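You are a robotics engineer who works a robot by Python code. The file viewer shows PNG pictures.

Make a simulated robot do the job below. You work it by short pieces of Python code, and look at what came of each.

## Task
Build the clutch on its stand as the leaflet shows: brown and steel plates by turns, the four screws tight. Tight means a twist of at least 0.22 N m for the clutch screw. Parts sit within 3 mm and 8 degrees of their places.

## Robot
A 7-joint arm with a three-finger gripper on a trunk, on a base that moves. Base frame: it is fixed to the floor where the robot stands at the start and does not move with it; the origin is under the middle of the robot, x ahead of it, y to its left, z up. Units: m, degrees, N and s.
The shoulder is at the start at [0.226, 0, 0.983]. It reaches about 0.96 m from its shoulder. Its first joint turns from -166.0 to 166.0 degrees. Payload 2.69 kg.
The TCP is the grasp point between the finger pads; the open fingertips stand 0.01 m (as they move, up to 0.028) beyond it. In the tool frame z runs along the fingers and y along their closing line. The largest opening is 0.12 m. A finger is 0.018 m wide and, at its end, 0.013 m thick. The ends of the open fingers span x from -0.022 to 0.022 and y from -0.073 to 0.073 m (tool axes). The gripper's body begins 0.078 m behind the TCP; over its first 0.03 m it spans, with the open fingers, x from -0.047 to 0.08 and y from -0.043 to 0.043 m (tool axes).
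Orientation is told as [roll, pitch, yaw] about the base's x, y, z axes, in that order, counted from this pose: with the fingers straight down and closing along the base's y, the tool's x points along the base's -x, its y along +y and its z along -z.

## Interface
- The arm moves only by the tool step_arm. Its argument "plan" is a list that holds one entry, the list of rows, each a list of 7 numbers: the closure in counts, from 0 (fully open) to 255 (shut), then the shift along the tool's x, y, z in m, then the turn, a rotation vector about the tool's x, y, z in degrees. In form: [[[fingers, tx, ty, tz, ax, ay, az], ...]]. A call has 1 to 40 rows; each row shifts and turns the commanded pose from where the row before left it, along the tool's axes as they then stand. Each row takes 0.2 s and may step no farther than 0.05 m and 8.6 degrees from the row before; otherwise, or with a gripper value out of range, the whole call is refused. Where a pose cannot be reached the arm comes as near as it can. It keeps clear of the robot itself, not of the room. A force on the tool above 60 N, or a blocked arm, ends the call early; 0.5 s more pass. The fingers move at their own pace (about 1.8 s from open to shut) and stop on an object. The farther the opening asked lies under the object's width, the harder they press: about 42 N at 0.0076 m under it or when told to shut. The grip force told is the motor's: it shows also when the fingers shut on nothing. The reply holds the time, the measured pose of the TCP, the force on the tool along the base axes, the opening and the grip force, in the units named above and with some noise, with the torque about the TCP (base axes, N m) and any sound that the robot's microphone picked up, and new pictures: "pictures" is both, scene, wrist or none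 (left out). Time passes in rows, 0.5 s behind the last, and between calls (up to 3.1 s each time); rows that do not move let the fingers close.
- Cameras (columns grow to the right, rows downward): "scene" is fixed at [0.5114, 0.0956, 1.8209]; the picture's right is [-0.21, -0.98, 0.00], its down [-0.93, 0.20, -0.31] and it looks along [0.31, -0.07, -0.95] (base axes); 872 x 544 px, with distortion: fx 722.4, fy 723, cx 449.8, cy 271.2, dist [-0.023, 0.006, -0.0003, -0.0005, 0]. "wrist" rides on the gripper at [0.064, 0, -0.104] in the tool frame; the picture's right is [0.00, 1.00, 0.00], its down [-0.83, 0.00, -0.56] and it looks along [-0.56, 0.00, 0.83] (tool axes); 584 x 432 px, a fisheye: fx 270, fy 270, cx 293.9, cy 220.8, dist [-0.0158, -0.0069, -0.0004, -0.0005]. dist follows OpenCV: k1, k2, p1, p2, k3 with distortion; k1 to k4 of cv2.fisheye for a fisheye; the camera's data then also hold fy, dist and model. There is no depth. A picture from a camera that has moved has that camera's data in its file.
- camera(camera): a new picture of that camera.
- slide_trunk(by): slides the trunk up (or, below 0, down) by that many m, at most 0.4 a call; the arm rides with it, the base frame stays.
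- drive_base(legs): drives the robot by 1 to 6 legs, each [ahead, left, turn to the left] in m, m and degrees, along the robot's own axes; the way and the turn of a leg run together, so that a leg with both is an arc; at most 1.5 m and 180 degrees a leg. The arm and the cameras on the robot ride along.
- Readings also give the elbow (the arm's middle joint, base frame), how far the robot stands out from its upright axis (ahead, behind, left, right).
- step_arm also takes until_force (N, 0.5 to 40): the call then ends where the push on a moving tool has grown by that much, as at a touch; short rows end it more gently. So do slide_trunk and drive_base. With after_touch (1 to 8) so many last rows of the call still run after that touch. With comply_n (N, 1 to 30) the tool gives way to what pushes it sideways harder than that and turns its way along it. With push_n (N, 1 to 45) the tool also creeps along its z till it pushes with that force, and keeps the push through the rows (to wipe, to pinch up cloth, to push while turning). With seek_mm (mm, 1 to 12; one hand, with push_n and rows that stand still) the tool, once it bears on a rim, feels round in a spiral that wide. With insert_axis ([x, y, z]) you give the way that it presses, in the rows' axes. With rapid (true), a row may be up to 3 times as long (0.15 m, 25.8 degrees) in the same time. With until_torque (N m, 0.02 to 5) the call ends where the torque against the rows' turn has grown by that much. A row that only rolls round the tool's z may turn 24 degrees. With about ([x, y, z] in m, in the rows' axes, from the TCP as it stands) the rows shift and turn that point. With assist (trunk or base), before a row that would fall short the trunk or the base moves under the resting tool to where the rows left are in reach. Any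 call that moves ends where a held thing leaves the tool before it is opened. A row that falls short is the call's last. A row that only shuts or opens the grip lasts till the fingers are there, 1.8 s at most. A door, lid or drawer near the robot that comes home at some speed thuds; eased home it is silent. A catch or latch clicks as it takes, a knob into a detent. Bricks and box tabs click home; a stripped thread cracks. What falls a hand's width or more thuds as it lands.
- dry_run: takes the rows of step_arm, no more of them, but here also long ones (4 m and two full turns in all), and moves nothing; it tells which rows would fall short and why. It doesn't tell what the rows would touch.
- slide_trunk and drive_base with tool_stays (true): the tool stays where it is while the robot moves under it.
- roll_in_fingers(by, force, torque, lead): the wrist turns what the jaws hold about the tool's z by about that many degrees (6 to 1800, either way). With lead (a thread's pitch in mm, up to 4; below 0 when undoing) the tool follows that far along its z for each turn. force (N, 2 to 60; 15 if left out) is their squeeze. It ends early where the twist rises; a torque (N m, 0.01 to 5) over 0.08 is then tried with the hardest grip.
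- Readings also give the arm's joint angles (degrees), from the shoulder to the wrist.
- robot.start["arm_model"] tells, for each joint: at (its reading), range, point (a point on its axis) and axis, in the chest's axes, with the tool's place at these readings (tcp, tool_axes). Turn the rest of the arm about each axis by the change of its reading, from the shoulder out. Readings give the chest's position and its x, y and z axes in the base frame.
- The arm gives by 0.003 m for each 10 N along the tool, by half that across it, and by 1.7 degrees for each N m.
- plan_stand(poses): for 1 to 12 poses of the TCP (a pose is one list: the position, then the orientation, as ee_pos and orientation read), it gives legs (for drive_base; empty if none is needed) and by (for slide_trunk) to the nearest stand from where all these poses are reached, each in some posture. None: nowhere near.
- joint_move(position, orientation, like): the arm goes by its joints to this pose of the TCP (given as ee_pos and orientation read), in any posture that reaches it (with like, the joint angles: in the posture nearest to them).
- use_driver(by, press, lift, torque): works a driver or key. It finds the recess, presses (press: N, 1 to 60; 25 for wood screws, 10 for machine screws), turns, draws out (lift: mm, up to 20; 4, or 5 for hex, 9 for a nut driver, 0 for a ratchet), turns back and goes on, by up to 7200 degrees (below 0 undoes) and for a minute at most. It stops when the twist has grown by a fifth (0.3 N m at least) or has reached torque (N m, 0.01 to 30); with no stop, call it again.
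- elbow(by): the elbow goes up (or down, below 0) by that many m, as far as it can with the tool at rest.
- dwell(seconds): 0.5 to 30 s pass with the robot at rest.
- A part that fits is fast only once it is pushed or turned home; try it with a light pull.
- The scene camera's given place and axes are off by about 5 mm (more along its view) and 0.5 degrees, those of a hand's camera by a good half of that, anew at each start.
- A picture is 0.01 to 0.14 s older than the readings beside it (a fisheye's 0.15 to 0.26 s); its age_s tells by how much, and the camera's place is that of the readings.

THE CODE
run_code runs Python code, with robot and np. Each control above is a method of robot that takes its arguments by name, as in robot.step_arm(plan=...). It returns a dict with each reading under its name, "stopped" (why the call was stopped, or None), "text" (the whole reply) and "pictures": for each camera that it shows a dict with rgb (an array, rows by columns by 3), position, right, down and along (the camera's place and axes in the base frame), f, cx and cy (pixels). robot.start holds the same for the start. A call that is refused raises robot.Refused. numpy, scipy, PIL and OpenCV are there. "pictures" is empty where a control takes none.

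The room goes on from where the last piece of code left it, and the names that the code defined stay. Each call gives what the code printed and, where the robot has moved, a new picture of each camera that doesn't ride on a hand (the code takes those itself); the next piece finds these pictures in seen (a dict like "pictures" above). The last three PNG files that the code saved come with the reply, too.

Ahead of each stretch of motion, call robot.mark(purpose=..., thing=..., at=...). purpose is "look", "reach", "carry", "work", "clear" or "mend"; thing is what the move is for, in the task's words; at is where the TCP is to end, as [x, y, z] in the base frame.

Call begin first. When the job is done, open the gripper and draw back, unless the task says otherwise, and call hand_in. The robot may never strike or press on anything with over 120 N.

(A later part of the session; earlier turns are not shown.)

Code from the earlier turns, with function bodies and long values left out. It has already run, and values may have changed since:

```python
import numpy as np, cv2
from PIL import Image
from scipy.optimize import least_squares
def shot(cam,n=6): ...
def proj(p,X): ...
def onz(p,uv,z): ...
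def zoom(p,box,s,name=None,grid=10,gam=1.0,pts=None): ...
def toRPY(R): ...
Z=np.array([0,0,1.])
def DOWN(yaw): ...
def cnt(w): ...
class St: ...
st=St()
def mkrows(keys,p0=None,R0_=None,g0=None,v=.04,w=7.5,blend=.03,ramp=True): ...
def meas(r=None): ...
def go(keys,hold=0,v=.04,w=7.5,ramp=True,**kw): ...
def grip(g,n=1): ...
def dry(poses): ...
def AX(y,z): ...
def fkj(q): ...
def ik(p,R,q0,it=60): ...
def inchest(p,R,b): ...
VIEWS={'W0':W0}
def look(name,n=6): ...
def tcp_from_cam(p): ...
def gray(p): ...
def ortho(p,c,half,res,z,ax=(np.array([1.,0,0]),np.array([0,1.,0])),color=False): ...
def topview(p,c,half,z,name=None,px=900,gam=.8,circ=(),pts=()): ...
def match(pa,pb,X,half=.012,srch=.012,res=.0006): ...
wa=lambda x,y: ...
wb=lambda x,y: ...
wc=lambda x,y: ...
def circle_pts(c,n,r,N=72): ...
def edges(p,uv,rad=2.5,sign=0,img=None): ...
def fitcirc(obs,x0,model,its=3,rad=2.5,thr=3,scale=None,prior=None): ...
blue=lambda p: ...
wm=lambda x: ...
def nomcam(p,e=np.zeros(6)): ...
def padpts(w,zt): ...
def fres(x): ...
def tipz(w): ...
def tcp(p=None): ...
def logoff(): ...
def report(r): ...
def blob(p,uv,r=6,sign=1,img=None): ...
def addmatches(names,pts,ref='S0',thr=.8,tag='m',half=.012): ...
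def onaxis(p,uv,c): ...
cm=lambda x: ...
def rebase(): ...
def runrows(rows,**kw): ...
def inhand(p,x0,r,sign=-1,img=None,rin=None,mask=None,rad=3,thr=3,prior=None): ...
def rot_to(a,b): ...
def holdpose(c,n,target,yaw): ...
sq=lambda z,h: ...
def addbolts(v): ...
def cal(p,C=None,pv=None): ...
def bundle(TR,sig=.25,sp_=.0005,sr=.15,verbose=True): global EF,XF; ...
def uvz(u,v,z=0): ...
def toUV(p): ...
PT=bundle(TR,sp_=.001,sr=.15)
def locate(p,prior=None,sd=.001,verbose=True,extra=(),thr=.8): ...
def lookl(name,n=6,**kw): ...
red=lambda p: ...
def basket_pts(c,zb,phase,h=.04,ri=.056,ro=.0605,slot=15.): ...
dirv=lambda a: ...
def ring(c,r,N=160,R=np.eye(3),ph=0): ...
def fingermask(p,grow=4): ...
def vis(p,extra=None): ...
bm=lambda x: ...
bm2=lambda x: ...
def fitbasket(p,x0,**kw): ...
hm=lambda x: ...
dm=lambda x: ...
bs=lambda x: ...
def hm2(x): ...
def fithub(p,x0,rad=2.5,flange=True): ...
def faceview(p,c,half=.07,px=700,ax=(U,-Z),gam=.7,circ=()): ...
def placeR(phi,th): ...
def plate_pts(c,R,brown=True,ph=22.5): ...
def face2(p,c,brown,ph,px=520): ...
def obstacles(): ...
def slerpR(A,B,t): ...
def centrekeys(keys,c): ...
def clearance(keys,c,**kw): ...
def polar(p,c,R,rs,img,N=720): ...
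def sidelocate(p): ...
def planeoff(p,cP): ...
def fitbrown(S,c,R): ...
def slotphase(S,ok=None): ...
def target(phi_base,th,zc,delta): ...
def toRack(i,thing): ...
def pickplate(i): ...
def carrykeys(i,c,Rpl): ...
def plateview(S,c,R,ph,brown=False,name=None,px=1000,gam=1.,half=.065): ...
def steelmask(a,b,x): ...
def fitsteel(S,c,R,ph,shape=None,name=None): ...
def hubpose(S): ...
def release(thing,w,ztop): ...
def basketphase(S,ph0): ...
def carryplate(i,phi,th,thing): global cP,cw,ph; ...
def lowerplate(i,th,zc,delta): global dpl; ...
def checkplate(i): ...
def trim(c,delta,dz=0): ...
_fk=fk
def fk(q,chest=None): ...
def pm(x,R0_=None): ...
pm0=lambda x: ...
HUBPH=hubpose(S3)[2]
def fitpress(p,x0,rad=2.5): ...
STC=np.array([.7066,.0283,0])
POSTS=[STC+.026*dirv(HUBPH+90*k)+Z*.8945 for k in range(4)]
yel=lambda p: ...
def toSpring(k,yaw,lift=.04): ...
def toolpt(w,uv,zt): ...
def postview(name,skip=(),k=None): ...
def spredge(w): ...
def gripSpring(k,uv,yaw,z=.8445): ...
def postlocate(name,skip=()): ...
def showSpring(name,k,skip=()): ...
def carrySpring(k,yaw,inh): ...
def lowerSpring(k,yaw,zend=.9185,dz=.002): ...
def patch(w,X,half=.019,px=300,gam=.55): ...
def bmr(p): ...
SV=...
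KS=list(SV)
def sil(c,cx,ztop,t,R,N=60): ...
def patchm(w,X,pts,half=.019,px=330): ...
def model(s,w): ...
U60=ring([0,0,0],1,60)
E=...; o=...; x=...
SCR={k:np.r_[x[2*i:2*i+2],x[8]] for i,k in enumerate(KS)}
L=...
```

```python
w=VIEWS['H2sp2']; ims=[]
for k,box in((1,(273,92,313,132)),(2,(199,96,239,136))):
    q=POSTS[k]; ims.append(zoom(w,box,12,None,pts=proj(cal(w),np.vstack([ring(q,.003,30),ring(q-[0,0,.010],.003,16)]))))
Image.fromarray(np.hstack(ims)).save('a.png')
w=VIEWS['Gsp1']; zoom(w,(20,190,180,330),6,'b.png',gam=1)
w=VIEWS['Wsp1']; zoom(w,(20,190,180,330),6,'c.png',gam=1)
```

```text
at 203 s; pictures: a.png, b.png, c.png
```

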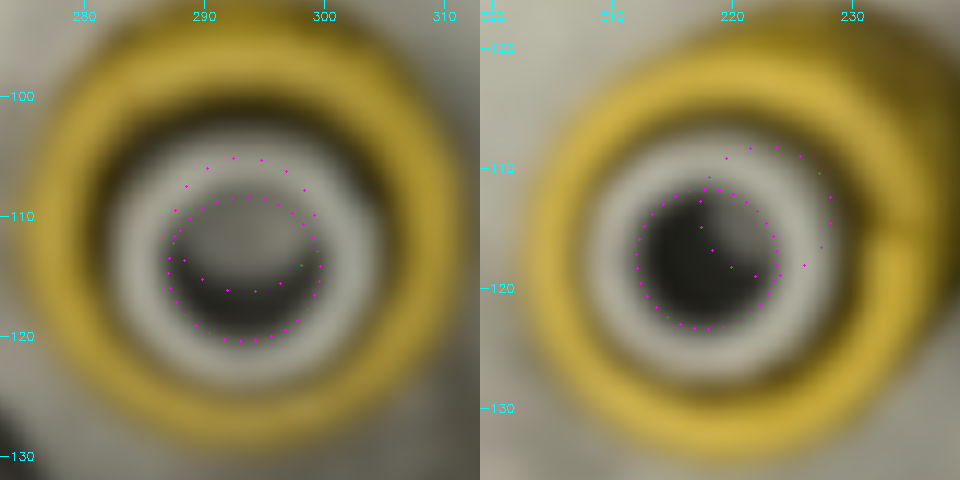

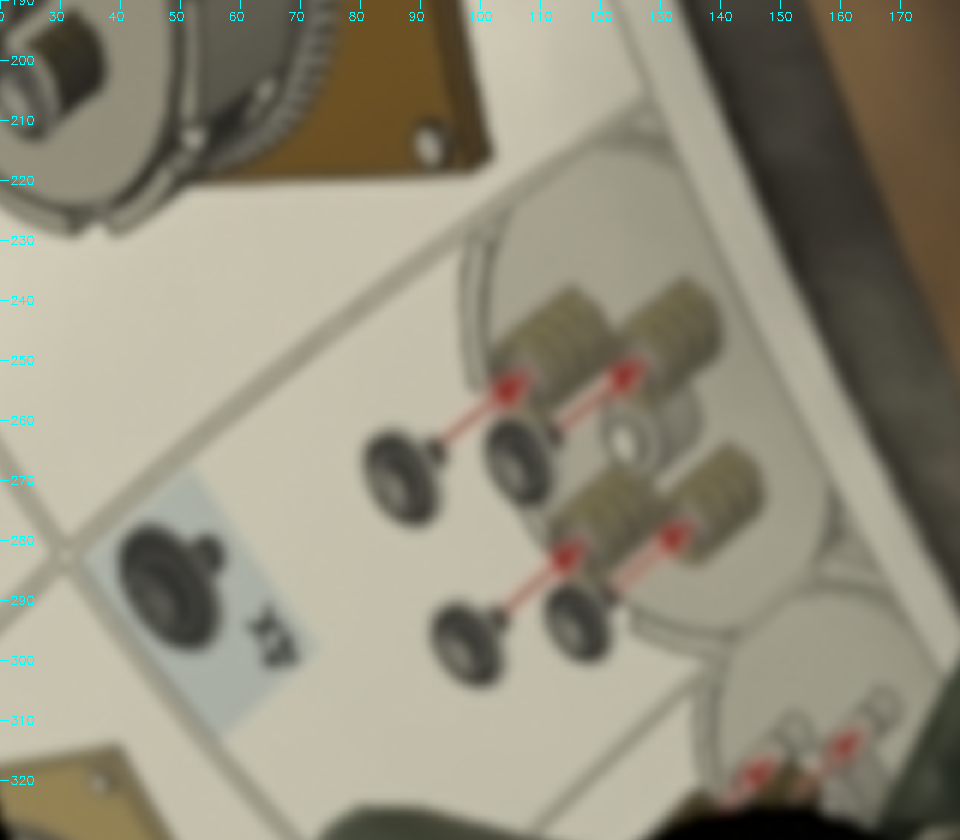

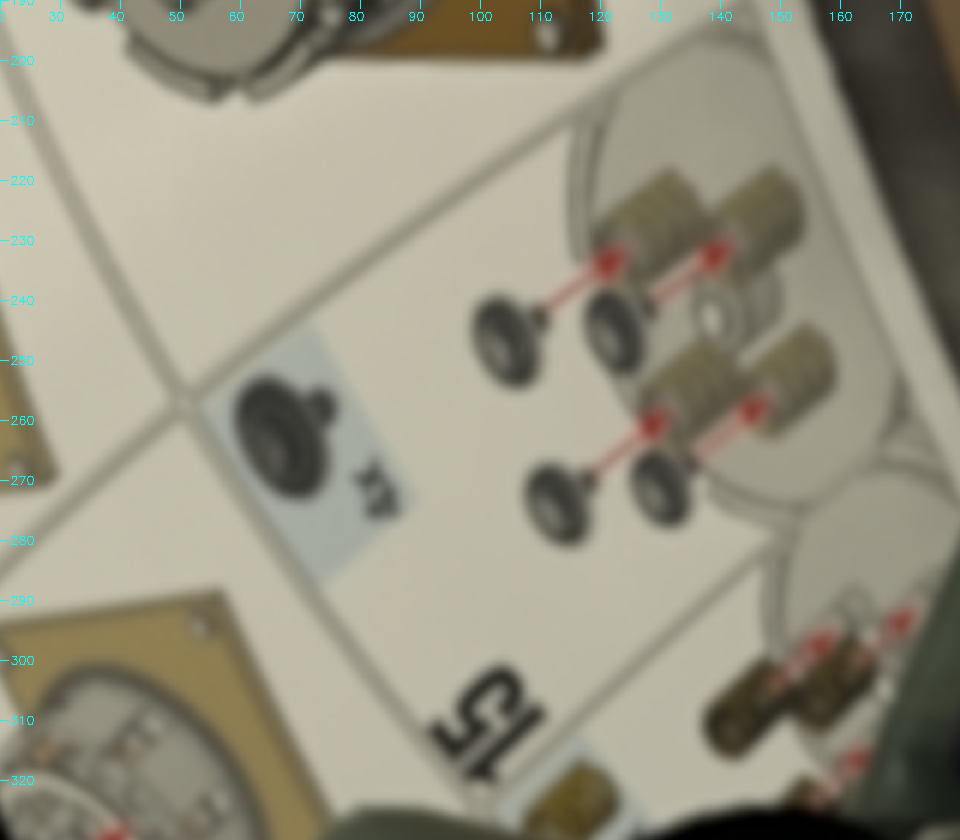

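```python
print({k:np.round(v,3).tolist() for k,v in PT.items()})
S=shot('scene',4); c=cal(S)
foot=onz(c,[(216,219),(490,207)],.7992); print('foot',foot)
n=np.cross(foot[1]-foot[0],Z); n/=np.linalg.norm(n)
for k in SCR: print(k,abs((SCR[k]-foot[0])@n))
for k in SCR: SCR[k][2]=.8207
r=dry([(np.r_[SCR['sc1'][:2],.866],DOWN(90)),(np.r_[SCR['sc1'][:2],.8445],DOWN(90)),(POSTS[2]+[0,0,.045],DOWN(200)),(POSTS[2]+[0,0,.03],DOWN(60)),(POSTS[2]+[0,0,.03],DOWN(-35)),(POSTS[2]+[0,0,.03],DOWN(120)),(POSTS[2]+[0,0,.03],DOWN(200))])
```

```text
{'h1': [0.655, -0.108, 0.807], 'h2': [0.649, -0.144, 0.808], 'h3': [0.613, -0.138, 0.807], 'h4': [0.619, -0.102, 0.807], 'knob': [0.634, -0.123, 0.819], 't0': [0.675, -0.312, 0.8], 't1': [0.65, -0.349, 0.802], 't2': [0.608, -0.359, 0.802], 't3': [0.57, -0.336, 0.801], 't4': [0.56, -0.294, 0.801], 't5': [0.583, -0.256, 0.802], 't6': [0.626, -0.246, 0.8], 't7': [0.664, -0.269, 0.8], 'bolt': [0.764, -0.051, 0.812], 'rackc1': [0.741, -0.077, 0.802], 'rackc2': [0.709, -0.277, 0.803], 'tab1': [0.747, -0.1, 0.846], 'tab2': [0.743, -0.126, 0.846], 'tab3': [0.738, -0.152, 0.847], 'tab4': [0.734, -0.178, 0.847], 'boltFL': [0.786, 0.086, 0.812], 'boltNR': [0.628, -0.029, 0.811], 'boltNL': [0.649, 0.107, 0.812], 'sp1': [0.858, 0.149, 0.825], 'sp2': [0.869, 0.105, 0.825], 'sp3': [0.881, -0.014, 0.825], 'sp4': [0.847, -0.028, 0.824], 'bush': [0.866, 0.063, 0.823], 'sc1': [0.916, 0.123, 0.819], 'sc2': [0.907, 0.068, 0.819], 'sc3': [0.898, 0.012, 0.819], 'sc4': [0.889, -0.043, 0.82], 'washer': [0.842, 0.013, 0.811], 'boardc': [0.842, 0.224, 0.803], 'top1': [0.779, -0.105, 0.921], 'top2': [0.775, -0.131, 0.92], 'top3': [0.77, -0.157, 0.921], 'top4': [0.766, -0.184, 0.921], 'ms0': [0.641, -0.007, 0.809], 'ms1': [0.643, 0.008, 0.809], 'ms2': [0.645, 0.022, 0.808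], 'ms3': [0.648, 0.037, 0.808], 'ms7': [0.653, -0.025, 0.808], 'ms8': [0.656, -0.01, 0.808], 'ms9': [0.657, 0.006, 0.808], 'ms10': [0.66, 0.02, 0.809], 'ms16': [0.668, -0.027, 0.809], 'ms17': [0.67, -0.012, 0.808], 'ms18': [0.673, 0.003, 0.808], 'ms22': [0.683, -0.029, 0.809], 'ms23': [0.685, -0.015, 0.808], 'ms26': [0.698, -0.031, 0.809], 'ms27': [0.7, -0.017, 0.809], 'ms34': [0.727, -0.036, 0.809], 'ms35': [0.73, -0.021, 0.809], 'ms36': [0.732, -0.006, 0.809], 'ms41': [0.745, -0.023, 0.809], 'ms42': [0.747, -0.008, 0.809], 'ms43': [0.749, 0.006, 0.809], 'ms44': [0.752, 0.021, 0.808], 'ms54': [0.771, 0.049, 0.808], 'mp3': [0.607, -0.15, 0.807], 'mp4': [0.607, -0.137, 0.807], 'mp5': [0.607, -0.124, 0.808], 'mp6': [0.607, -0.111, 0.807], 'mp7': [0.607, -0.098, 0.807], 'mp9': [0.62, -0.15, 0.807], 'mp10': [0.62, -0.098, 0.807], 'mp11': [0.62, -0.085, 0.807], 'mp13': [0.633, -0.15, 0.808], 'mp14': [0.633, -0.098, 0.807], 'mp15': [0.633, -0.085, 0.807], 'mp17': [0.646, -0.15, 0.808], 'mp18': [0.646, -0.098, 0.807], 'mp19': [0.646, -0.085, 0.808], 'mp20': [0.659, -0.15, 0.807], 'mp21': [0.659, -0.137, 0.807], 'mp22': [0.659, -0.123, 0.807], 'mp23': [0.659, -0.111, 0.807], 'mp24': [0.659, -0.098, 0.807], 'mp26': [0.672, -0.124, 0.806], 'mp27': [0.672, -0.11, 0.808], 'top': [0.707, 0.028, 0.866], 'ms40': [0.744, -0.039, 0.804], 'ms50': [0.762, -0.011, 0.809], 'ms51': [0.763, 0.004, 0.813], 'ms52': [0.765, 0.019, 0.811], 'mt1': [0.555, -0.36, 0.799], 'mt2': [0.558, -0.337, 0.8], 'mt4': [0.565, -0.294, 0.801], 'mt6': [0.572, -0.251, 0.8], 'mt7': [0.576, -0.229, 0.798], 'mt8': [0.579, -0.207, 0.798], 'mt9': [0.582, -0.186, 0.799], 'mt10': [0.635, 0.141, 0.798], 'mt11': [0.638, 0.163, 0.798], 'mt13': [0.662, 0.315, 0.798], 'mt15': [0.669, 0.359, 0.798], 'mt16': [0.672, 0.381, 0.798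], 'mt17': [0.676, 0.402, 0.798], 'mt21': [0.577, -0.364, 0.798], 'mt22': [0.58, -0.34, 0.802], 'mt23': [0.583, -0.318, 0.802], 'mt25': [0.59, -0.275, 0.801], 'mt26': [0.594, -0.254, 0.801], 'mt27': [0.597, -0.233, 0.798], 'mt28': [0.601, -0.211, 0.798], 'mt29': [0.656, 0.138, 0.799], 'mt32': [0.694, 0.377, 0.798], 'mt41': [0.598, -0.365, 0.801], 'mt43': [0.605, -0.324, 0.798], 'mt44': [0.609, -0.301, 0.799], 'mt45': [0.612, -0.28, 0.799], 'mt46': [0.615, -0.257, 0.801], 'mt47': [0.619, -0.235, 0.801], 'mt59': [0.62, -0.369, 0.802], 'mt61': [0.627, -0.326, 0.799], 'mt62': [0.631, -0.305, 0.798], 'mt63': [0.634, -0.282, 0.798], 'mt65': [0.641, -0.239, 0.802], 'mt67': [0.7, 0.131, 0.797], 'mt69': [0.741, 0.392, 0.798], 'mt70': [0.744, 0.414, 0.798], 'mt77': [0.642, -0.374, 0.798], 'mt78': [0.645, -0.351, 0.802], 'mt81': [0.655, -0.286, 0.8], 'mt82': [0.659, -0.264, 0.801], 'mt83': [0.663, -0.243, 0.799], 'mt84': [0.666, -0.221, 0.798], 'mt95': [0.664, -0.378, 0.798], 'mt96': [0.667, -0.354, 0.801], 'mt98': [0.674, -0.311, 0.801], 'mt101': [0.685, -0.247, 0.798], 'mt102': [0.688, -0.225, 0.798], 'mt103': [0.691, -0.203, 0.799], 'mt113': [0.675, -0.446, 0.799], 'mt117': [0.689, -0.359, 0.798], 'mt118': [0.692, -0.337, 0.798], 'mt121': [0.768, 0.142, 0.799], 'mt122': [0.772, 0.164, 0.799], 'mt123': [0.775, 0.186, 0.799], 'mt146': [0.73, -0.521, 0.799], 'mt147': [0.854, 0.262, 0.8], 'mt148': [0.858, 0.284, 0.799], 'mt151': [0.752, -0.525, 0.798], 'mt152': [0.875, 0.259, 0.8], 'mt153': [0.879, 0.28, 0.8], 'mt158': [0.901, 0.277, 0.8], 'mt159': [0.918, 0.386, 0.8], 'mt161': [0.919, 0.252, 0.799], 'mt162': [0.922, 0.274, 0.799], 'mt163': [0.939, 0.382, 0.8], 'mt165': [0.941, 0.248, 0.799], 'mt166': [0.945, 0.27, 0.799], 'mt167': [0.948, 0.292, 0.8], 'mt168': [0.951, 0.313, 0.8],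 'mt169': [0.955, 0.335, 0.8], 'mt170': [0.958, 0.357, 0.8], 'mt171': [0.961, 0.379, 0.8], 'mt173': [0.98, 0.354, 0.8], 'mt206': [0.956, -0.355, 0.801], 'mt207': [0.96, -0.334, 0.801], 'mt218': [0.974, -0.381, 0.801], 'mt219': [0.978, -0.36, 0.8], 'mt220': [0.981, -0.337, 0.801], 'mt221': [0.985, -0.316, 0.8], 'mt231': [0.997, -0.385, 0.799], 'mt232': [0.999, -0.363, 0.801], 'mt233': [1.003, -0.341, 0.8], 'mt234': [1.006, -0.319, 0.801], 'mt235': [1.01, -0.298, 0.8], 'mt257': [1.04, -0.391, 0.801], 'mt259': [1.046, -0.348, 0.801]}
foot [[ 1.0017  0.3469  0.7992]
 [ 0.9331 -0.0695  0.7992]]
sc1 0.049895199631268455
sc2 0.050058675199789605
sc3 0.04923589945455733
sc4 0.04891681551085416
every row is in reach
at 203 s; pictures: scene
```

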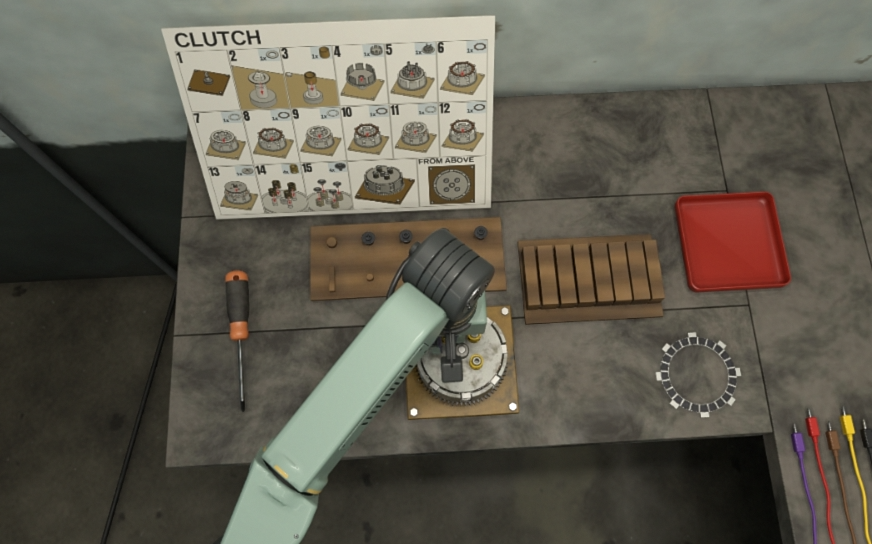

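```python
robot.mark(purpose='clear',thing='spring',at=[.726,.043,.935])
r=grip(cnt(.0225),2)
def toScrew(k,yaw,y0=None):
    s=SCR[k]; robot.mark(purpose='reach',thing='clutch screw',at=[round(s[0],4),round(s[1],4),.8445])
    a=st.p; d=np.r_[s[:2]-a[:2],0]; e=d/np.linalg.norm(d); y0=toRPY(st.R)[2] if y0 is None else y0
    r=go([(np.r_[a[:2],max(a[2]+.014,.94)],None,None),(np.r_[(a+d*.55)[:2],.935],DOWN(y0+.7*(yaw-y0)),cnt(.03)),(np.r_[(s-e*.006)[:2],.888],DOWN(yaw),cnt(.029)),(np.r_[s[:2],.86],None,None,.02)],hold=1)
    w=lookl('W'+k); zoom(w,(230,110,360,240),6,'a.png',gam=.7,pts=proj(cal(w),np.vstack([ring(s,.0098,40),ring(s+[0,0,.0036],.0045,24)]))); return w
w=toScrew('sc1',70)
Image.fromarray(w['rgb']).resize((1168,864),Image.BICUBIC).save('b.png')
```

```text
t 203.3 tcp [0.7247 0.0423 0.9186] [-0.12  0.08 -8.93] -cmd mm [-1.8 -0.8 -1.3] F [0.1, -0.4, 0.1] T [0.03, 0.01, 0.0] open 0.0228 gf 0.0 stop None
   read [0.726, 0.0438, 0.9174] [-0.1, 0.1, -9.1] q [-63.7, 102.4, 73.2, 111.7, 71.8, 100.6, 137.6] elb z 1.0757 {'mean force': [0.03, 0.12, -0.36], "joints allow a turn about the tool's z of": [30.0, -140.0]}
t 206.7 tcp [0.9145 0.1238 0.8596] [ 0.21 -0.13 70.23] -cmd mm [ 0.2  0.4 -0.4] F [-0.7, -0.3, 0.5] T [0.02, -0.04, 0.0] open 0.0286 gf 0.1 stop None
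   read [0.9137, 0.1248, 0.8599] [0.2, -0.2, 70.1] q [-45.4, 102.3, 91.3, 67.0, 78.4, 93.9, 88.1] elb z 1.0665 {"joints allow a turn about the tool's z of": [80.0, -270.0]}
  locate: too few 0
  vis tcp [0.9141 0.1245 0.856 ] [ 0.21 -0.13 70.23]
at 207 s; pictures: scene, a.png, b.png
```

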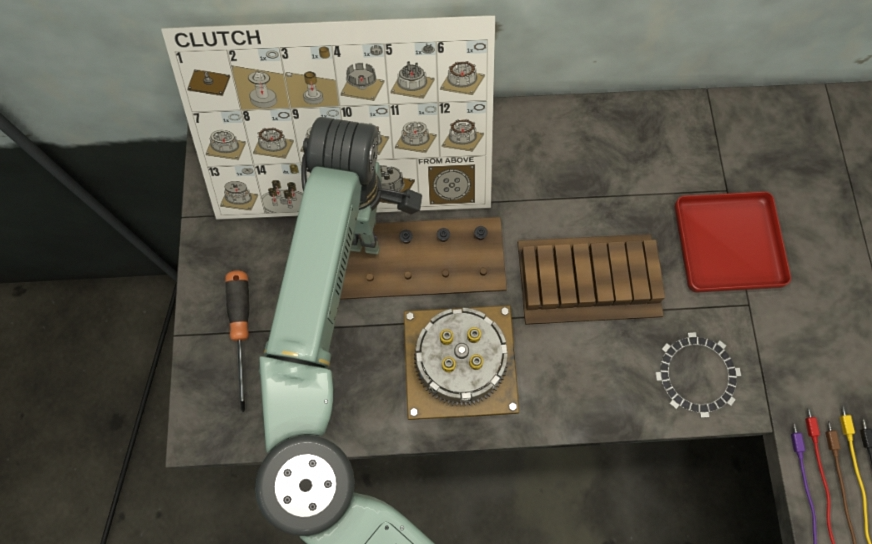

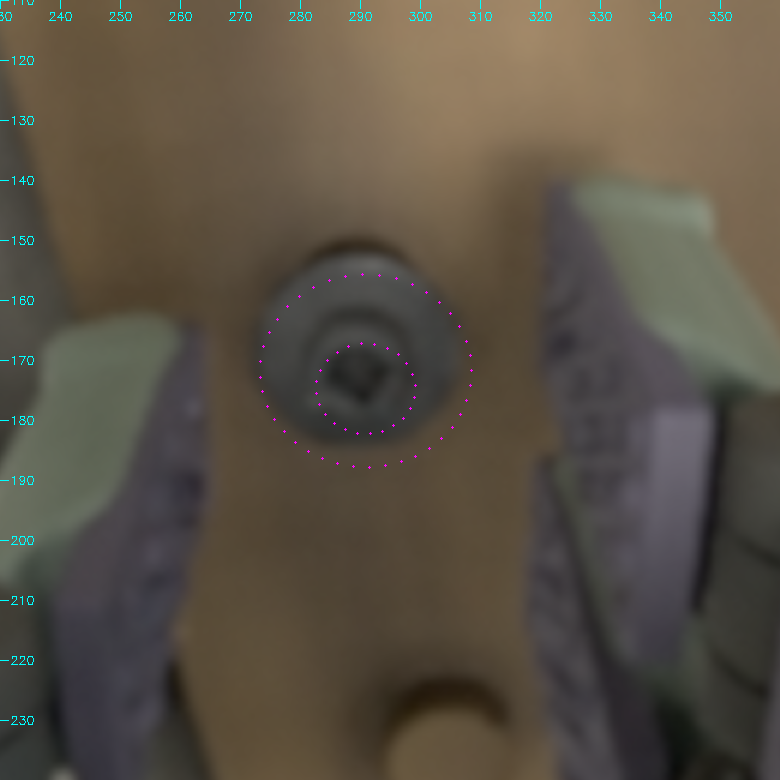

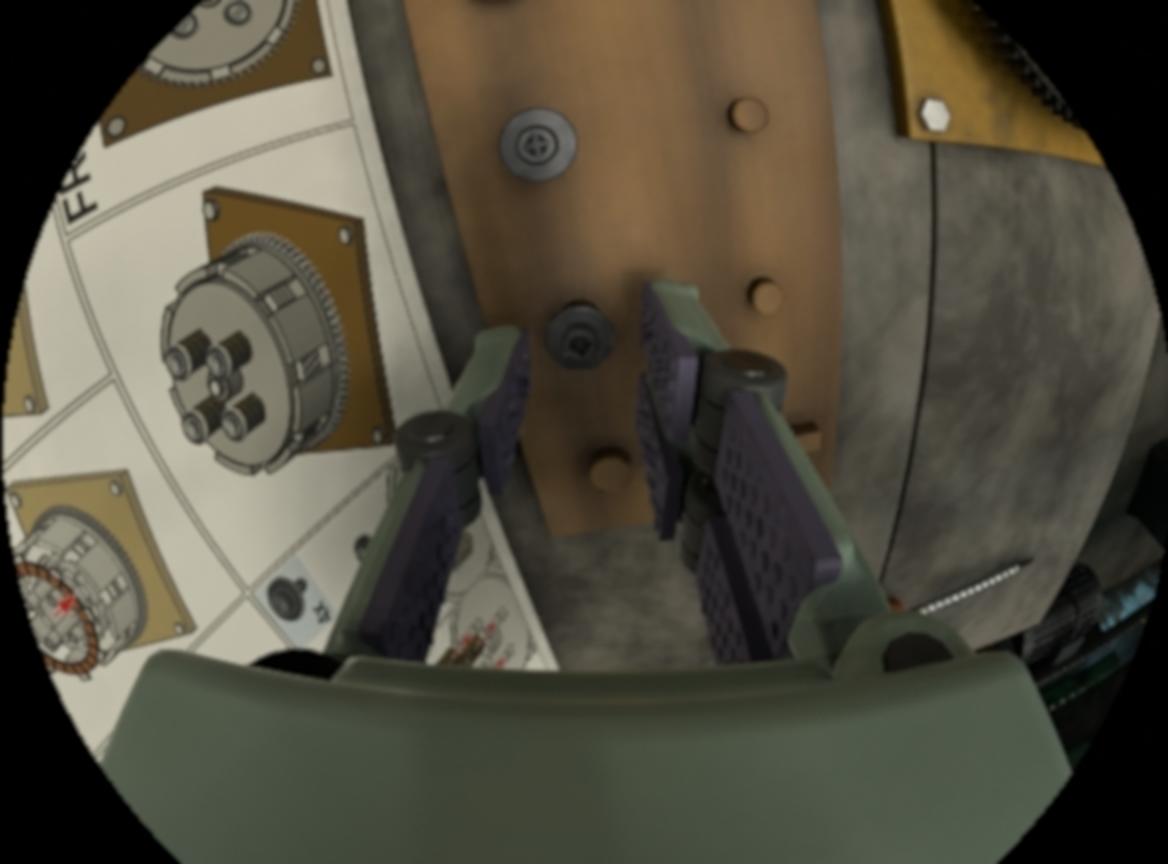

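```python
print([k for k in st.r if k not in('text',)]); print({k:v for k,v in st.r.items() if 'chest' in k or 'trunk' in k})
locate(w,prior=None,sd=.001); print(tcp(w)[0],toRPY(tcp(w)[1]))
```

```text
['stopped', 'clock', 'ee_pos', 'orientation', 'wrist_force', 'wrist_torque', 'opening', 'gripper_force', 'joint angles', 'elbow', "joints allow a turn about the tool's z of", 'trunk travel left (down, up)', 'robot x, y, heading', 'stands out', 'chest position', 'chest axes', 'pictures']
{'trunk travel left (down, up)': [-0.56, 0.054], 'chest position': [0.196, 0.0005, 0.9886], 'chest axes': [[1.0, 0.0, 0.0], [0.0, 1.0, 0.0], [0.0, 0.0, 1.0]]}
  locate n 20 inl 19 med 0.17 shift mm [-1.1  1.2  0.9] [ 0.01  0.06 -0.03] sd [0.29 0.22 0.25]
[0.9134 0.125  0.8605] [ 0.2768 -0.1168 70.1936]
at 207 s; pictures: none, as the robot has not moved
```

```python
for l in st.log[-22:]: print(l['clock'],l['trunk travel left (down, up)'],l['chest position'],l['robot x, y, heading'],np.round((_fk(l['joint angles'],np.array(l['chest position']))[0]-l['ee_pos'])*1e3,1))
st.p,st.R=tcp(w)
def flange(w,x0,R=.0099,t=.0015,rad=2.5,show=None,fixz=None,thr=4):
    """flange top centre in the tool frame"""
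    tp,tR=tcp(w); c=cal(w); lt={a:b for a,b in c.items() if a not in('rgb','f32')}; near=U60[:,0]>0; x=np.array(x0,float)*1e3
    f32=w['f32']; img=f32[...,2]-f32[...,0]
    M=lambda y:(y*1e-3+U60*R+np.outer(near,Z)*t)@tR.T+tp
    for it in range(3):
        X=M(x); uv=proj(lt,X); e,n,wt=edges(w,uv,rad,-1,img); ok=(wt>thr*.5)&vis(w)(X,uv)
        def f(y):
            q=np.sum((proj(lt,M(y))-e)*n,1)[ok]; return np.r_[np.sign(q)*.4*np.sqrt(np.log1p((q/.4)**2)),(y[2]-x0[2]*1e3)*(5 if fixz else .05)]
        o=least_squares(f,x); x=o.x
    print('flange tool mm',x.round(2),'n',ok.sum(),'med',np.median(np.abs(o.fun)).round(2)); return x*1e-3,uv
tp,tR=tcp(w); x0=(SCR['sc1']-tp)@tR; print(x0*1e3)
xf,uv=flange(w,x0,fixz=True); print(tp+tR@xf)
s=tp+tR@xf
zoom(w,(255,135,325,205),11,'a.png',gam=.6,pts=np.vstack([uv,proj(cal(w),ring(s+[0,0,.0036],.0045,24))]))
s2=SCR['sc2']; u=proj(cal(w),s2)[0].round().astype(int)
zoom(w,(u[0]-35,u[1]-35,u[0]+35,u[1]+35),11,'b.png',gam=.6,pts=proj(cal(w),np.vstack([ring(s2,.0099,40),ring(s2,.005,24)])))
```

```text
173.0 [-0.563, 0.05] [0.1959, 0.001, 0.9864] [0.0691, -0.0004, -0.1] [-0.4  1.7 -1. ]
173.8 [-0.563, 0.05] [0.1958, 0.001, 0.9864] [0.0691, -0.0004, -0.1] [-0.4  1.5 -0.9]
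175.7 [-0.563, 0.05] [0.196, 0.001, 0.9864] [0.0691, -0.0004, -0.1] [-0.3  0.2 -0.7]
176.9 [-0.563, 0.05] [0.196, 0.001, 0.9864] [0.0691, -0.0004, -0.1] [-0.4  1.  -0.4]
177.9 [-0.563, 0.05] [0.196, 0.001, 0.9864] [0.0691, -0.0004, -0.1] [-0.4  1.1 -0.5]
180.4 [-0.563, 0.05] [0.1974, 0.0002, 0.988] [0.0691, -0.0004, -0.1] [ 1.  -0.6  0.6]
182.2 [-0.565, 0.048] [0.1975, 0.0001, 0.988] [0.0691, -0.0004, -0.1] [1.8 1.6 0. ]
183.0 [-0.565, 0.048] [0.1973, 0.0001, 0.988] [0.0691, -0.0004, -0.1] [1.9 1.  0.1]
185.9 [-0.565, 0.048] [0.1969, 0.0019, 0.9867] [0.0691, -0.0004, -0.1] [ 1.1  1.5 -0.6]
187.2 [-0.565, 0.048] [0.197, 0.0019, 0.9867] [0.0691, -0.0004, -0.1] [ 0.1  1.5 -1.6]
188.3 [-0.565, 0.048] [0.1969, 0.0019, 0.9867] [0.0691, -0.0004, -0.1] [ 0.5  1.3 -1.6]
191.0 [-0.565, 0.048] [0.1969, 0.0019, 0.9865] [0.0691, -0.0004, -0.1] [ 2.2  1.7 -0.7]
192.2 [-0.564, 0.049] [0.1969, 0.0019, 0.9865] [0.0691, -0.0004, -0.1] [ 0.5  1.7 -0.8]
193.3 [-0.564, 0.049] [0.1969, 0.002, 0.9865] [0.0691, -0.0004, -0.1] [-0.1  2.4  0. ]
194.1 [-0.564, 0.049] [0.1968, 0.0019, 0.9865] [0.0691, -0.0004, -0.1] [-0.   2.5  0.1]
196.3 [-0.564, 0.049] [0.1969, 0.0019, 0.9872] [0.0691, -0.0004, -0.1] [ 0.2  2.5 -0.5]
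197.6 [-0.564, 0.049] [0.1969, 0.0019, 0.9872] [0.0691, -0.0004, -0.1] [ 1.1  1.7 -0.9]
198.5 [-0.564, 0.049] [0.1969, 0.0019, 0.9872] [0.0691, -0.0004, -0.1] [ 1.2  2.3 -0.8]
201.1 [-0.564, 0.049] [0.196, 0.0005, 0.9886] [0.0691, -0.0004, -0.1] [-0.6  0.3 -1.1]
202.5 [-0.564, 0.049] [0.196, 0.0005, 0.9886] [0.0691, -0.0004, -0.1] [ 0.1 -0.3  0. ]
203.3 [-0.564, 0.049] [0.196, 0.0005, 0.9886] [0.0691, -0.0004, -0.1] [-0.4  0.1 -0.4]
206.7 [-0.56, 0.054] [0.196, 0.0005, 0.9886] [0.0691, -0.0004, -0.1] [-0.3  1.4 -0.9]
[ 1.2636 -1.6525 39.7703]
flange tool mm [ 1.12 -1.65 39.77] n 60 med 0.18
[0.9144 0.1235 0.8207]
at 207 s; pictures: a.png, b.png
```

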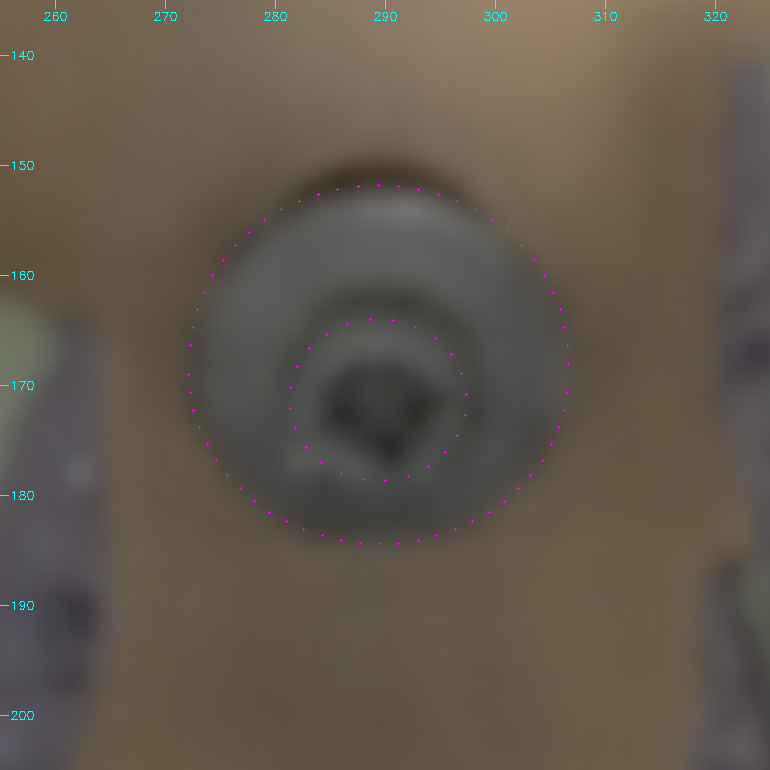

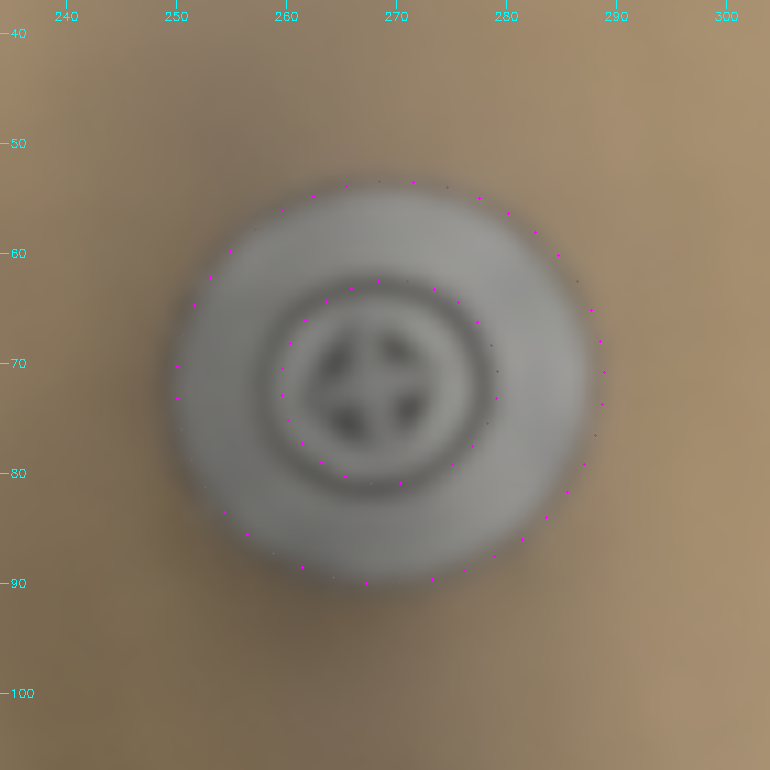

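```python
def prior0(w): return .5*(np.array(st.r['ee_pos'])+[0,0,.0006]-tcp(w)[0])
def lookl(name,n=6,**kw):
    p=look(name,n); locate(p,prior=prior0(p),sd=.0009,**kw); st.p,st.R=tcp(p); print('  vis tcp',st.p,toRPY(st.R).round(2)); return p
def postlocate(name,skip=(),verbose=True):
    w=look(name); pr=prior0(w)
    locate(w,prior=pr,sd=.0009,verbose=False); fm=fingermask(w,2); ex=[]
    for k,q in enumerate(POSTS):
        if k in skip: continue
        u=proj(cal(w),q)[0]; dv=q-cal(w)['position']; rr=.0042/np.linalg.norm(dv)*270
        if -dv[2]/np.linalg.norm(dv)>.92: continue   # bright hole bottom would bias the blob
        ru=proj(cal(w),ring(q,.0045,16)).round().astype(int)
        if fm[np.clip(ru[:,1],0,431),np.clip(ru[:,0],0,583)].any(): continue
        b=blob(w,u,rr,-1)
        if verbose: print('   post',k,(np.array(b)-u).round(2))
        if np.hypot(*(np.array(b)-u))<3.5: ex+=[(q,b)]*2
    locate(w,prior=pr,sd=.0009,extra=ex); st.p,st.R=tcp(w); print('  vis tcp',st.p,toRPY(st.R).round(2)); return w
SCR['sc1']=s; VG=np.array([-.0006,.0005,0])
R=DOWN(70); r=go([(np.r_[(s-R@VG)[:2],.8442],R,None,.01)],ramp=False,until_force=6)
w=lookl('Dsc1'); tp,tR=tcp(w); xf,uv=flange(w,(s-tp)@tR,fixz=True); zoom(w,(240,130,350,230),8,'a.png',gam=.6,pts=uv)
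```

```text
t 207.8 tcp [0.9143 0.1225 0.8433] [-0.43 -0.24 70.18] -cmd mm [-0.3 -0.4 -0.9] F [-1.0, -0.2, 0.3] T [0.02, 0.01, 0.01] open 0.0286 gf 0.0 stop None
   read [0.9155, 0.1225, 0.8432] [-0.3, -0.3, 70.0] q [-45.7, 101.0, 91.9, 68.2, 79.3, 92.0, 87.4] elb z 1.0569 {"joints allow a turn about the tool's z of": [80.0, -270.0]}
  locate n 26 inl 21 med 0.25 shift mm [0.9 1.  0.5] [ 0.02  0.04 -0.02] sd [0.27 0.19 0.25]
  vis tcp [0.9152 0.1234 0.8437] [-0.39 -0.25 70.15]
flange tool mm [-0.14  1.08 23.01] n 60 med 0.27
at 208 s; pictures: scene, a.png
```

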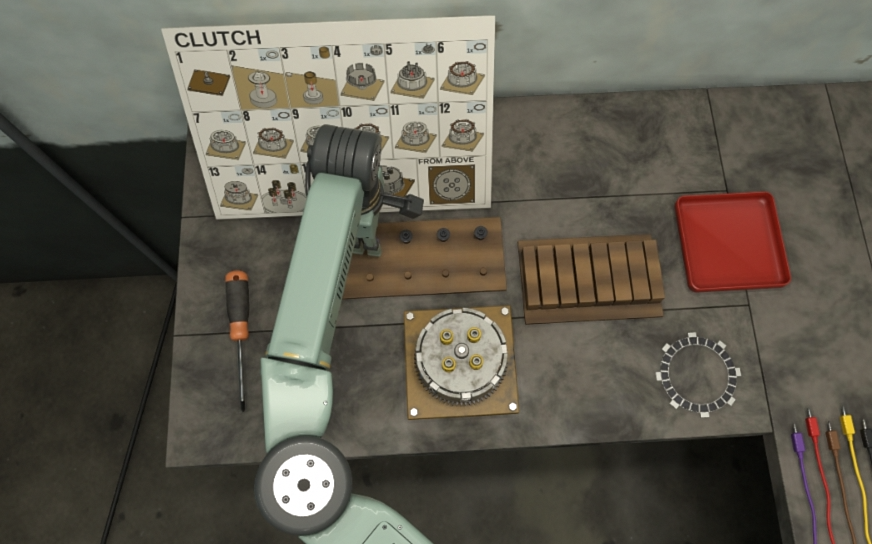

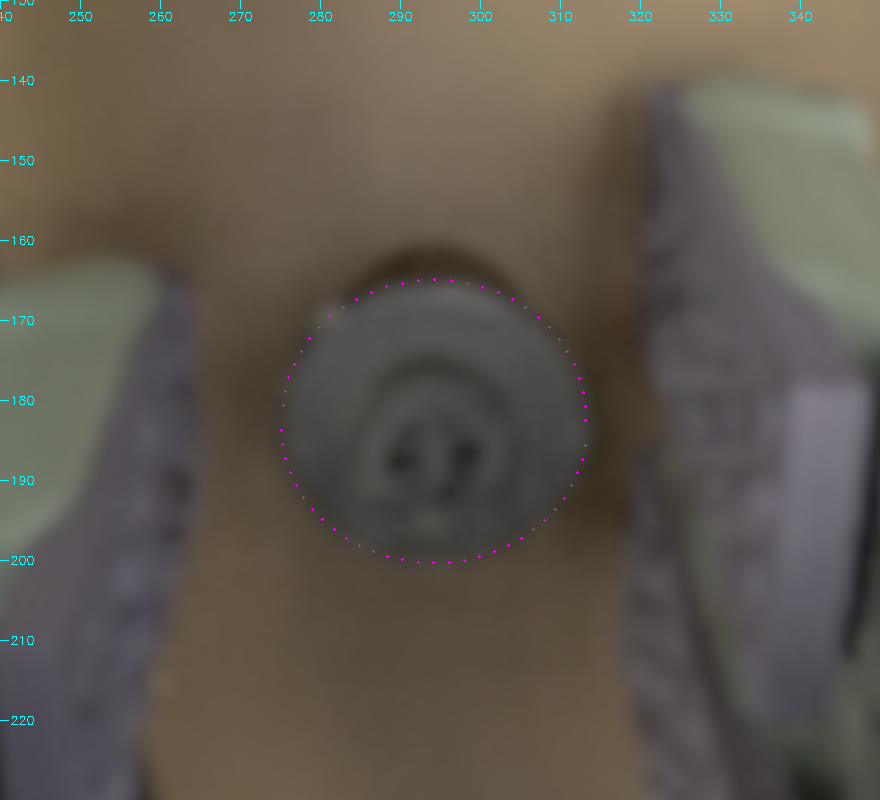

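```python
r=grip(cnt(.0135),2)
w=lookl('Gsc1'); tp,tR=tcp(w); xf,uv=flange(w,(s-tp)@tR,fixz=True); zoom(w,(240,130,350,230),8,'a.png',gam=.6,pts=uv)
```

```text
t 209.0 tcp [0.9147 0.1223 0.8431] [-0.44  0.25 69.68] -cmd mm [-0.5 -1.1 -0.6] F [-0.9, -0.1, 0.8] T [0.01, -0.01, -0.01] open 0.0185 gf 23.8 stop None
   read [0.9152, 0.1227, 0.8432] [-0.4, 0.2, 69.5] q [-45.8, 100.9, 91.7, 68.0, 79.1, 92.1, 88.2] elb z 1.0561 {'mean force': [-0.54, -0.17, 0.13], "joints allow a turn about the tool's z of": [80.0, -270.0]}
  locate n 24 inl 22 med 0.18 shift mm [0.8 1.  0.1] [ 0.01  0.01 -0.05] sd [0.27 0.19 0.29]
  vis tcp [0.9156 0.1233 0.8433] [-0.42  0.25 69.63]
flange tool mm [-0.34  0.34 22.54] n 27 med 0.26
at 209 s; pictures: scene, a.png
```

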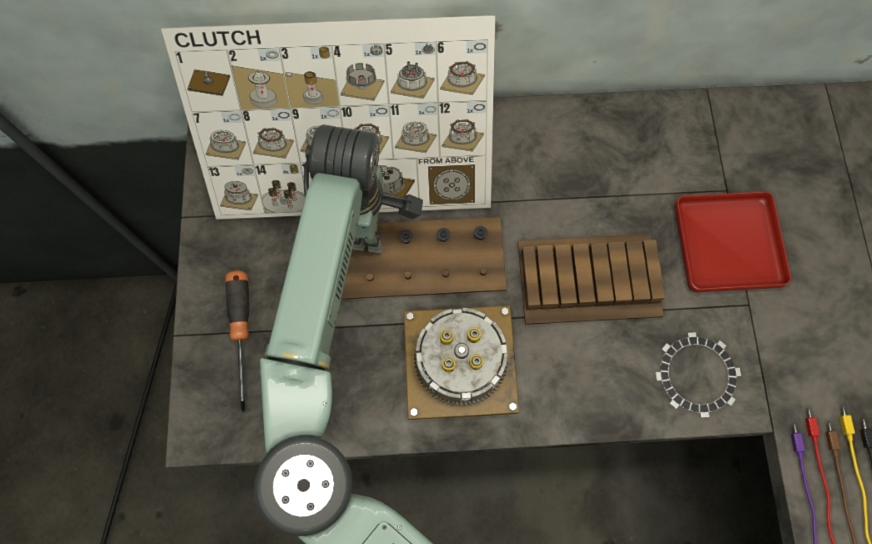

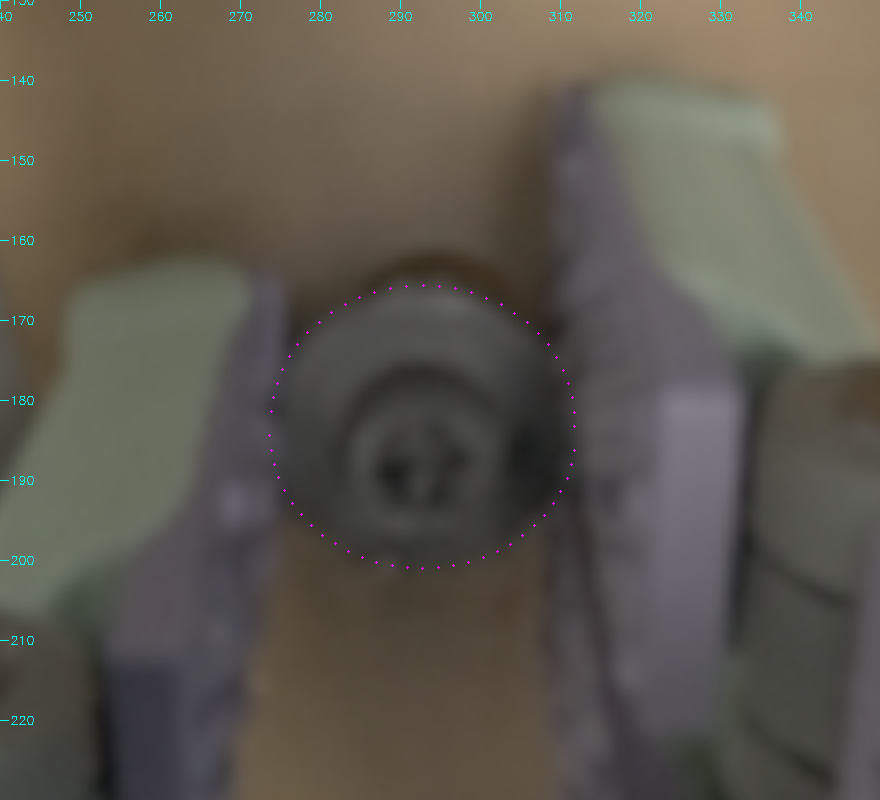

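```python
FL=xf.copy()   # flange top centre in the tool frame
def carryScrew(k,yaw,y0,gap=.0155):
    R=DOWN(yaw); tgt=POSTS[k]+[0,0,gap+.0015]-R@FL; a=st.p; d=tgt-a
    robot.mark(purpose='carry',thing='clutch screw',at=[round(float(v),4) for v in tgt-[0,0,.008]])
    Y=lambda f:DOWN(y0+f*(yaw-y0))
    r=go([(a+[0,0,.022],None,None,.011),(np.r_[(a+d*.08)[:2],a[2]+.05],Y(.12),None),(np.r_[(a+d*.4)[:2],tgt[2]+.012],Y(.5),None),(np.r_[(a+d*.97)[:2],tgt[2]+.014],R,None),(tgt,None,None,.01)],hold=1,w=8.4)
    return r
def showScrew(name,k,skip=(),refit=True):
    global FL
    w=postlocate(name,(k,)+tuple(skip)); tp,tR=tcp(w)
    b=tp+tR@(FL+[0,0,.0115]); print('tip(10mm)',b,'err mm',(b-POSTS[k])*1e3,'in tool',(b-POSTS[k])@tR*1e3)
    zoom(w,(200,70,400,260),5,'a.png',gam=.7,pts=proj(cal(w),np.vstack([ring(q,.005,24) for q in POSTS]+[(FL+U60*.0099+np.outer(U60[:,0]>0,Z)*.0015)@tR.T+tp])))
    zoom(w,(255,145,335,225),10,'b.png',gam=.6,pts=proj(cal(w),(FL+U60*.0099+np.outer(U60[:,0]>0,Z)*.0015)@tR.T+tp)); return w,b-POSTS[k]
r=carryScrew(2,200,70); w,e=showScrew('Hsc1',2)
```

```text
t 213.6 tcp [0.6855 0.011  0.9347] [  -0.34    0.13 -159.81] -cmd mm [-0.3 -2.3  0.7] F [-0.3, 0.9, 0.1] T [0.04, 0.0, 0.0] open 0.019 gf 24.1 stop None
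   read [0.6863, 0.012, 0.9325] [-0.2, 0.1, -160.0] q [-65.9, 109.8, 72.2, 118.5, 64.3, 95.3, -76.9] elb z 1.1193 {"joints allow a turn about the tool's z of": [250.0, -70.0]}
  locate n 26 inl 20 med 0.42 shift mm [ 0.9 -0.9 -0.5] [ 0.06 -0.04 -0.03] sd [0.31 0.27 0.2 ]
  vis tcp [0.6865 0.0102 0.9342] [  -0.37    0.19 -159.84]
tip(10mm) [0.6863 0.01   0.9002] err mm [ 0.6435 -2.8647  5.6603] in tool [-0.3641  2.874  -5.6805]
at 214 s; pictures: scene, a.png, b.png
```

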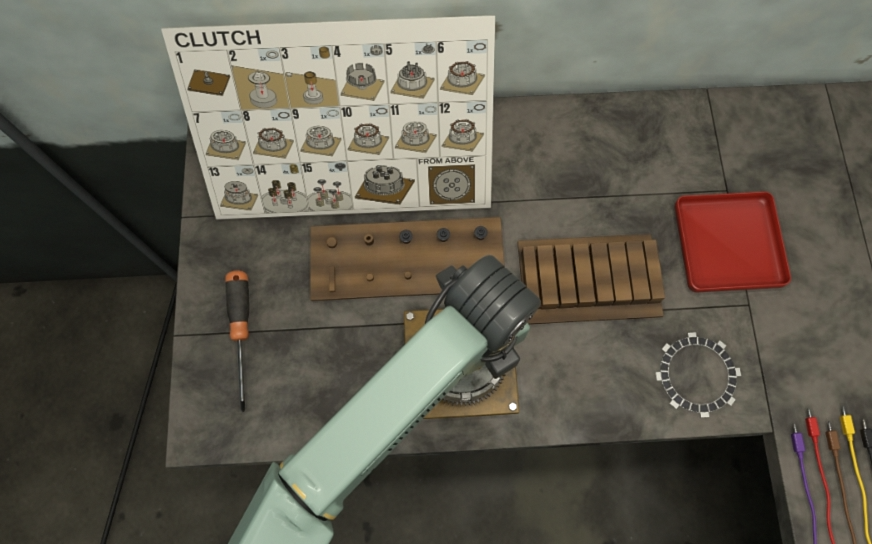

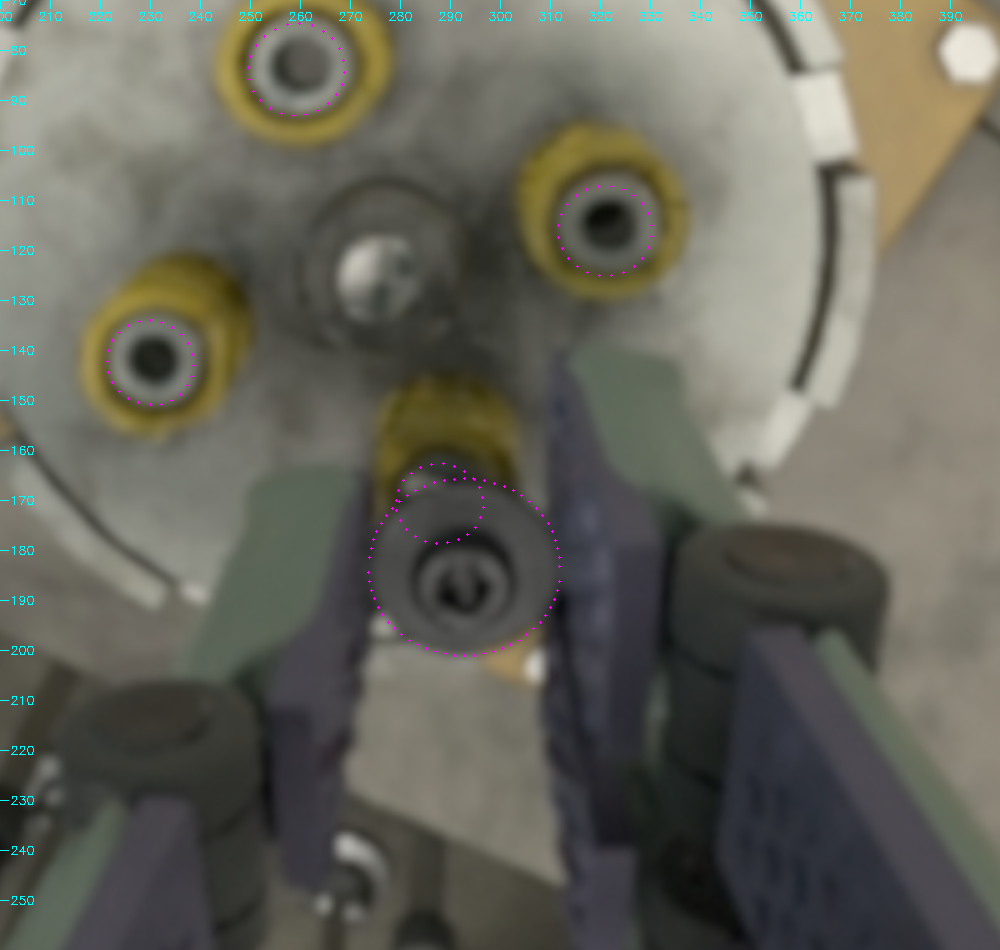

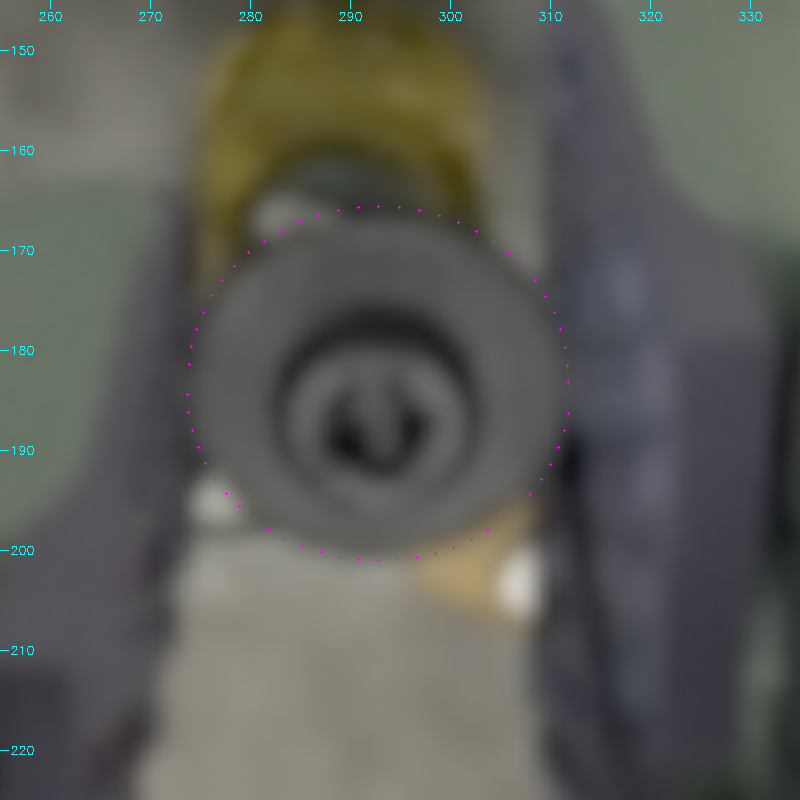

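```python
def postfit(w,ks,zprior=.5,show=True):
    """shift the view's pose so that the visible post tops (outer edge and hole edge) fit; returns hub turn"""
    g=blue(w); x=np.zeros(6); pv0=w['pv'].copy(); lt={a:b for a,b in w.items() if a not in('rgb','f32')}; mk=vis(w); U40=ring([0,0,0],1,40)
    def M(y,k,j): return np.r_[STC[:2],.8945]+.026*dirv(HUBPH+90*k+y[3])+U40*((.0052+y[4]*1e-3) if j==0 else (.0029+y[5]*1e-3))
    C=lambda y:cal(lt,None,pv0+np.r_[y[:3]*1e-3,0,0,0])
    for it in range(3):
        E=[]
        for k in ks:
            for j in(0,1):
                X=M(x,k,j); uv=proj(C(x),X); e,n,wt=edges(w,uv,2.2 if it==0 else 1.5,-1 if j==0 else 1,g); E.append((k,j,e,n,(wt>5)&mk(X,uv)))
        def f(y):
            c=C(y); q=np.concatenate([np.sum((proj(c,M(y,k,j))-e)*n,1)[ok] for k,j,e,n,ok in E])
            return np.r_[np.sign(q)*.4*np.sqrt(np.log1p((q/.4)**2)),y[2]*zprior*3,y[3]*.5,y[4]*.5,y[5]*.5,y[:2]*.05]
        o=least_squares(f,x); x=o.x
    w['pv']=pv0+np.r_[x[:3]*1e-3,0,0,0]; st.p,st.R=tcp(w)
    print('  postfit shift mm',x[:3].round(2),'hub turn',x[3].round(2),'dr',x[4:].round(2),'med',np.median(np.abs(o.fun)).round(2),[int(e[4].sum()) for e in E],'tcp',st.p)
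    return [np.r_[STC[:2],.8945]+.026*dirv(HUBPH+90*k+x[3]) for k in range(4)]
PP=postfit(w,(0,1,3)); tp,tR=tcp(w); b=tp+tR@(FL+[0,0,.0115]); print((b-PP[2])*1e3)
zoom(w,(210,60,350,200),7,'a.png',gam=.7,pts=proj(cal(w),np.vstack([ring(q,.0052,24) for q in PP])))
```

```text
postfit shift mm [-0.7   0.27 -0.15] hub turn 0.44 dr [0.13 0.06] med 0.18 [40, 40, 40, 40, 40, 40] tcp [0.6858 0.0105 0.9341]
[-0.1758 -2.4364  5.514 ]
at 214 s; pictures: a.png
```

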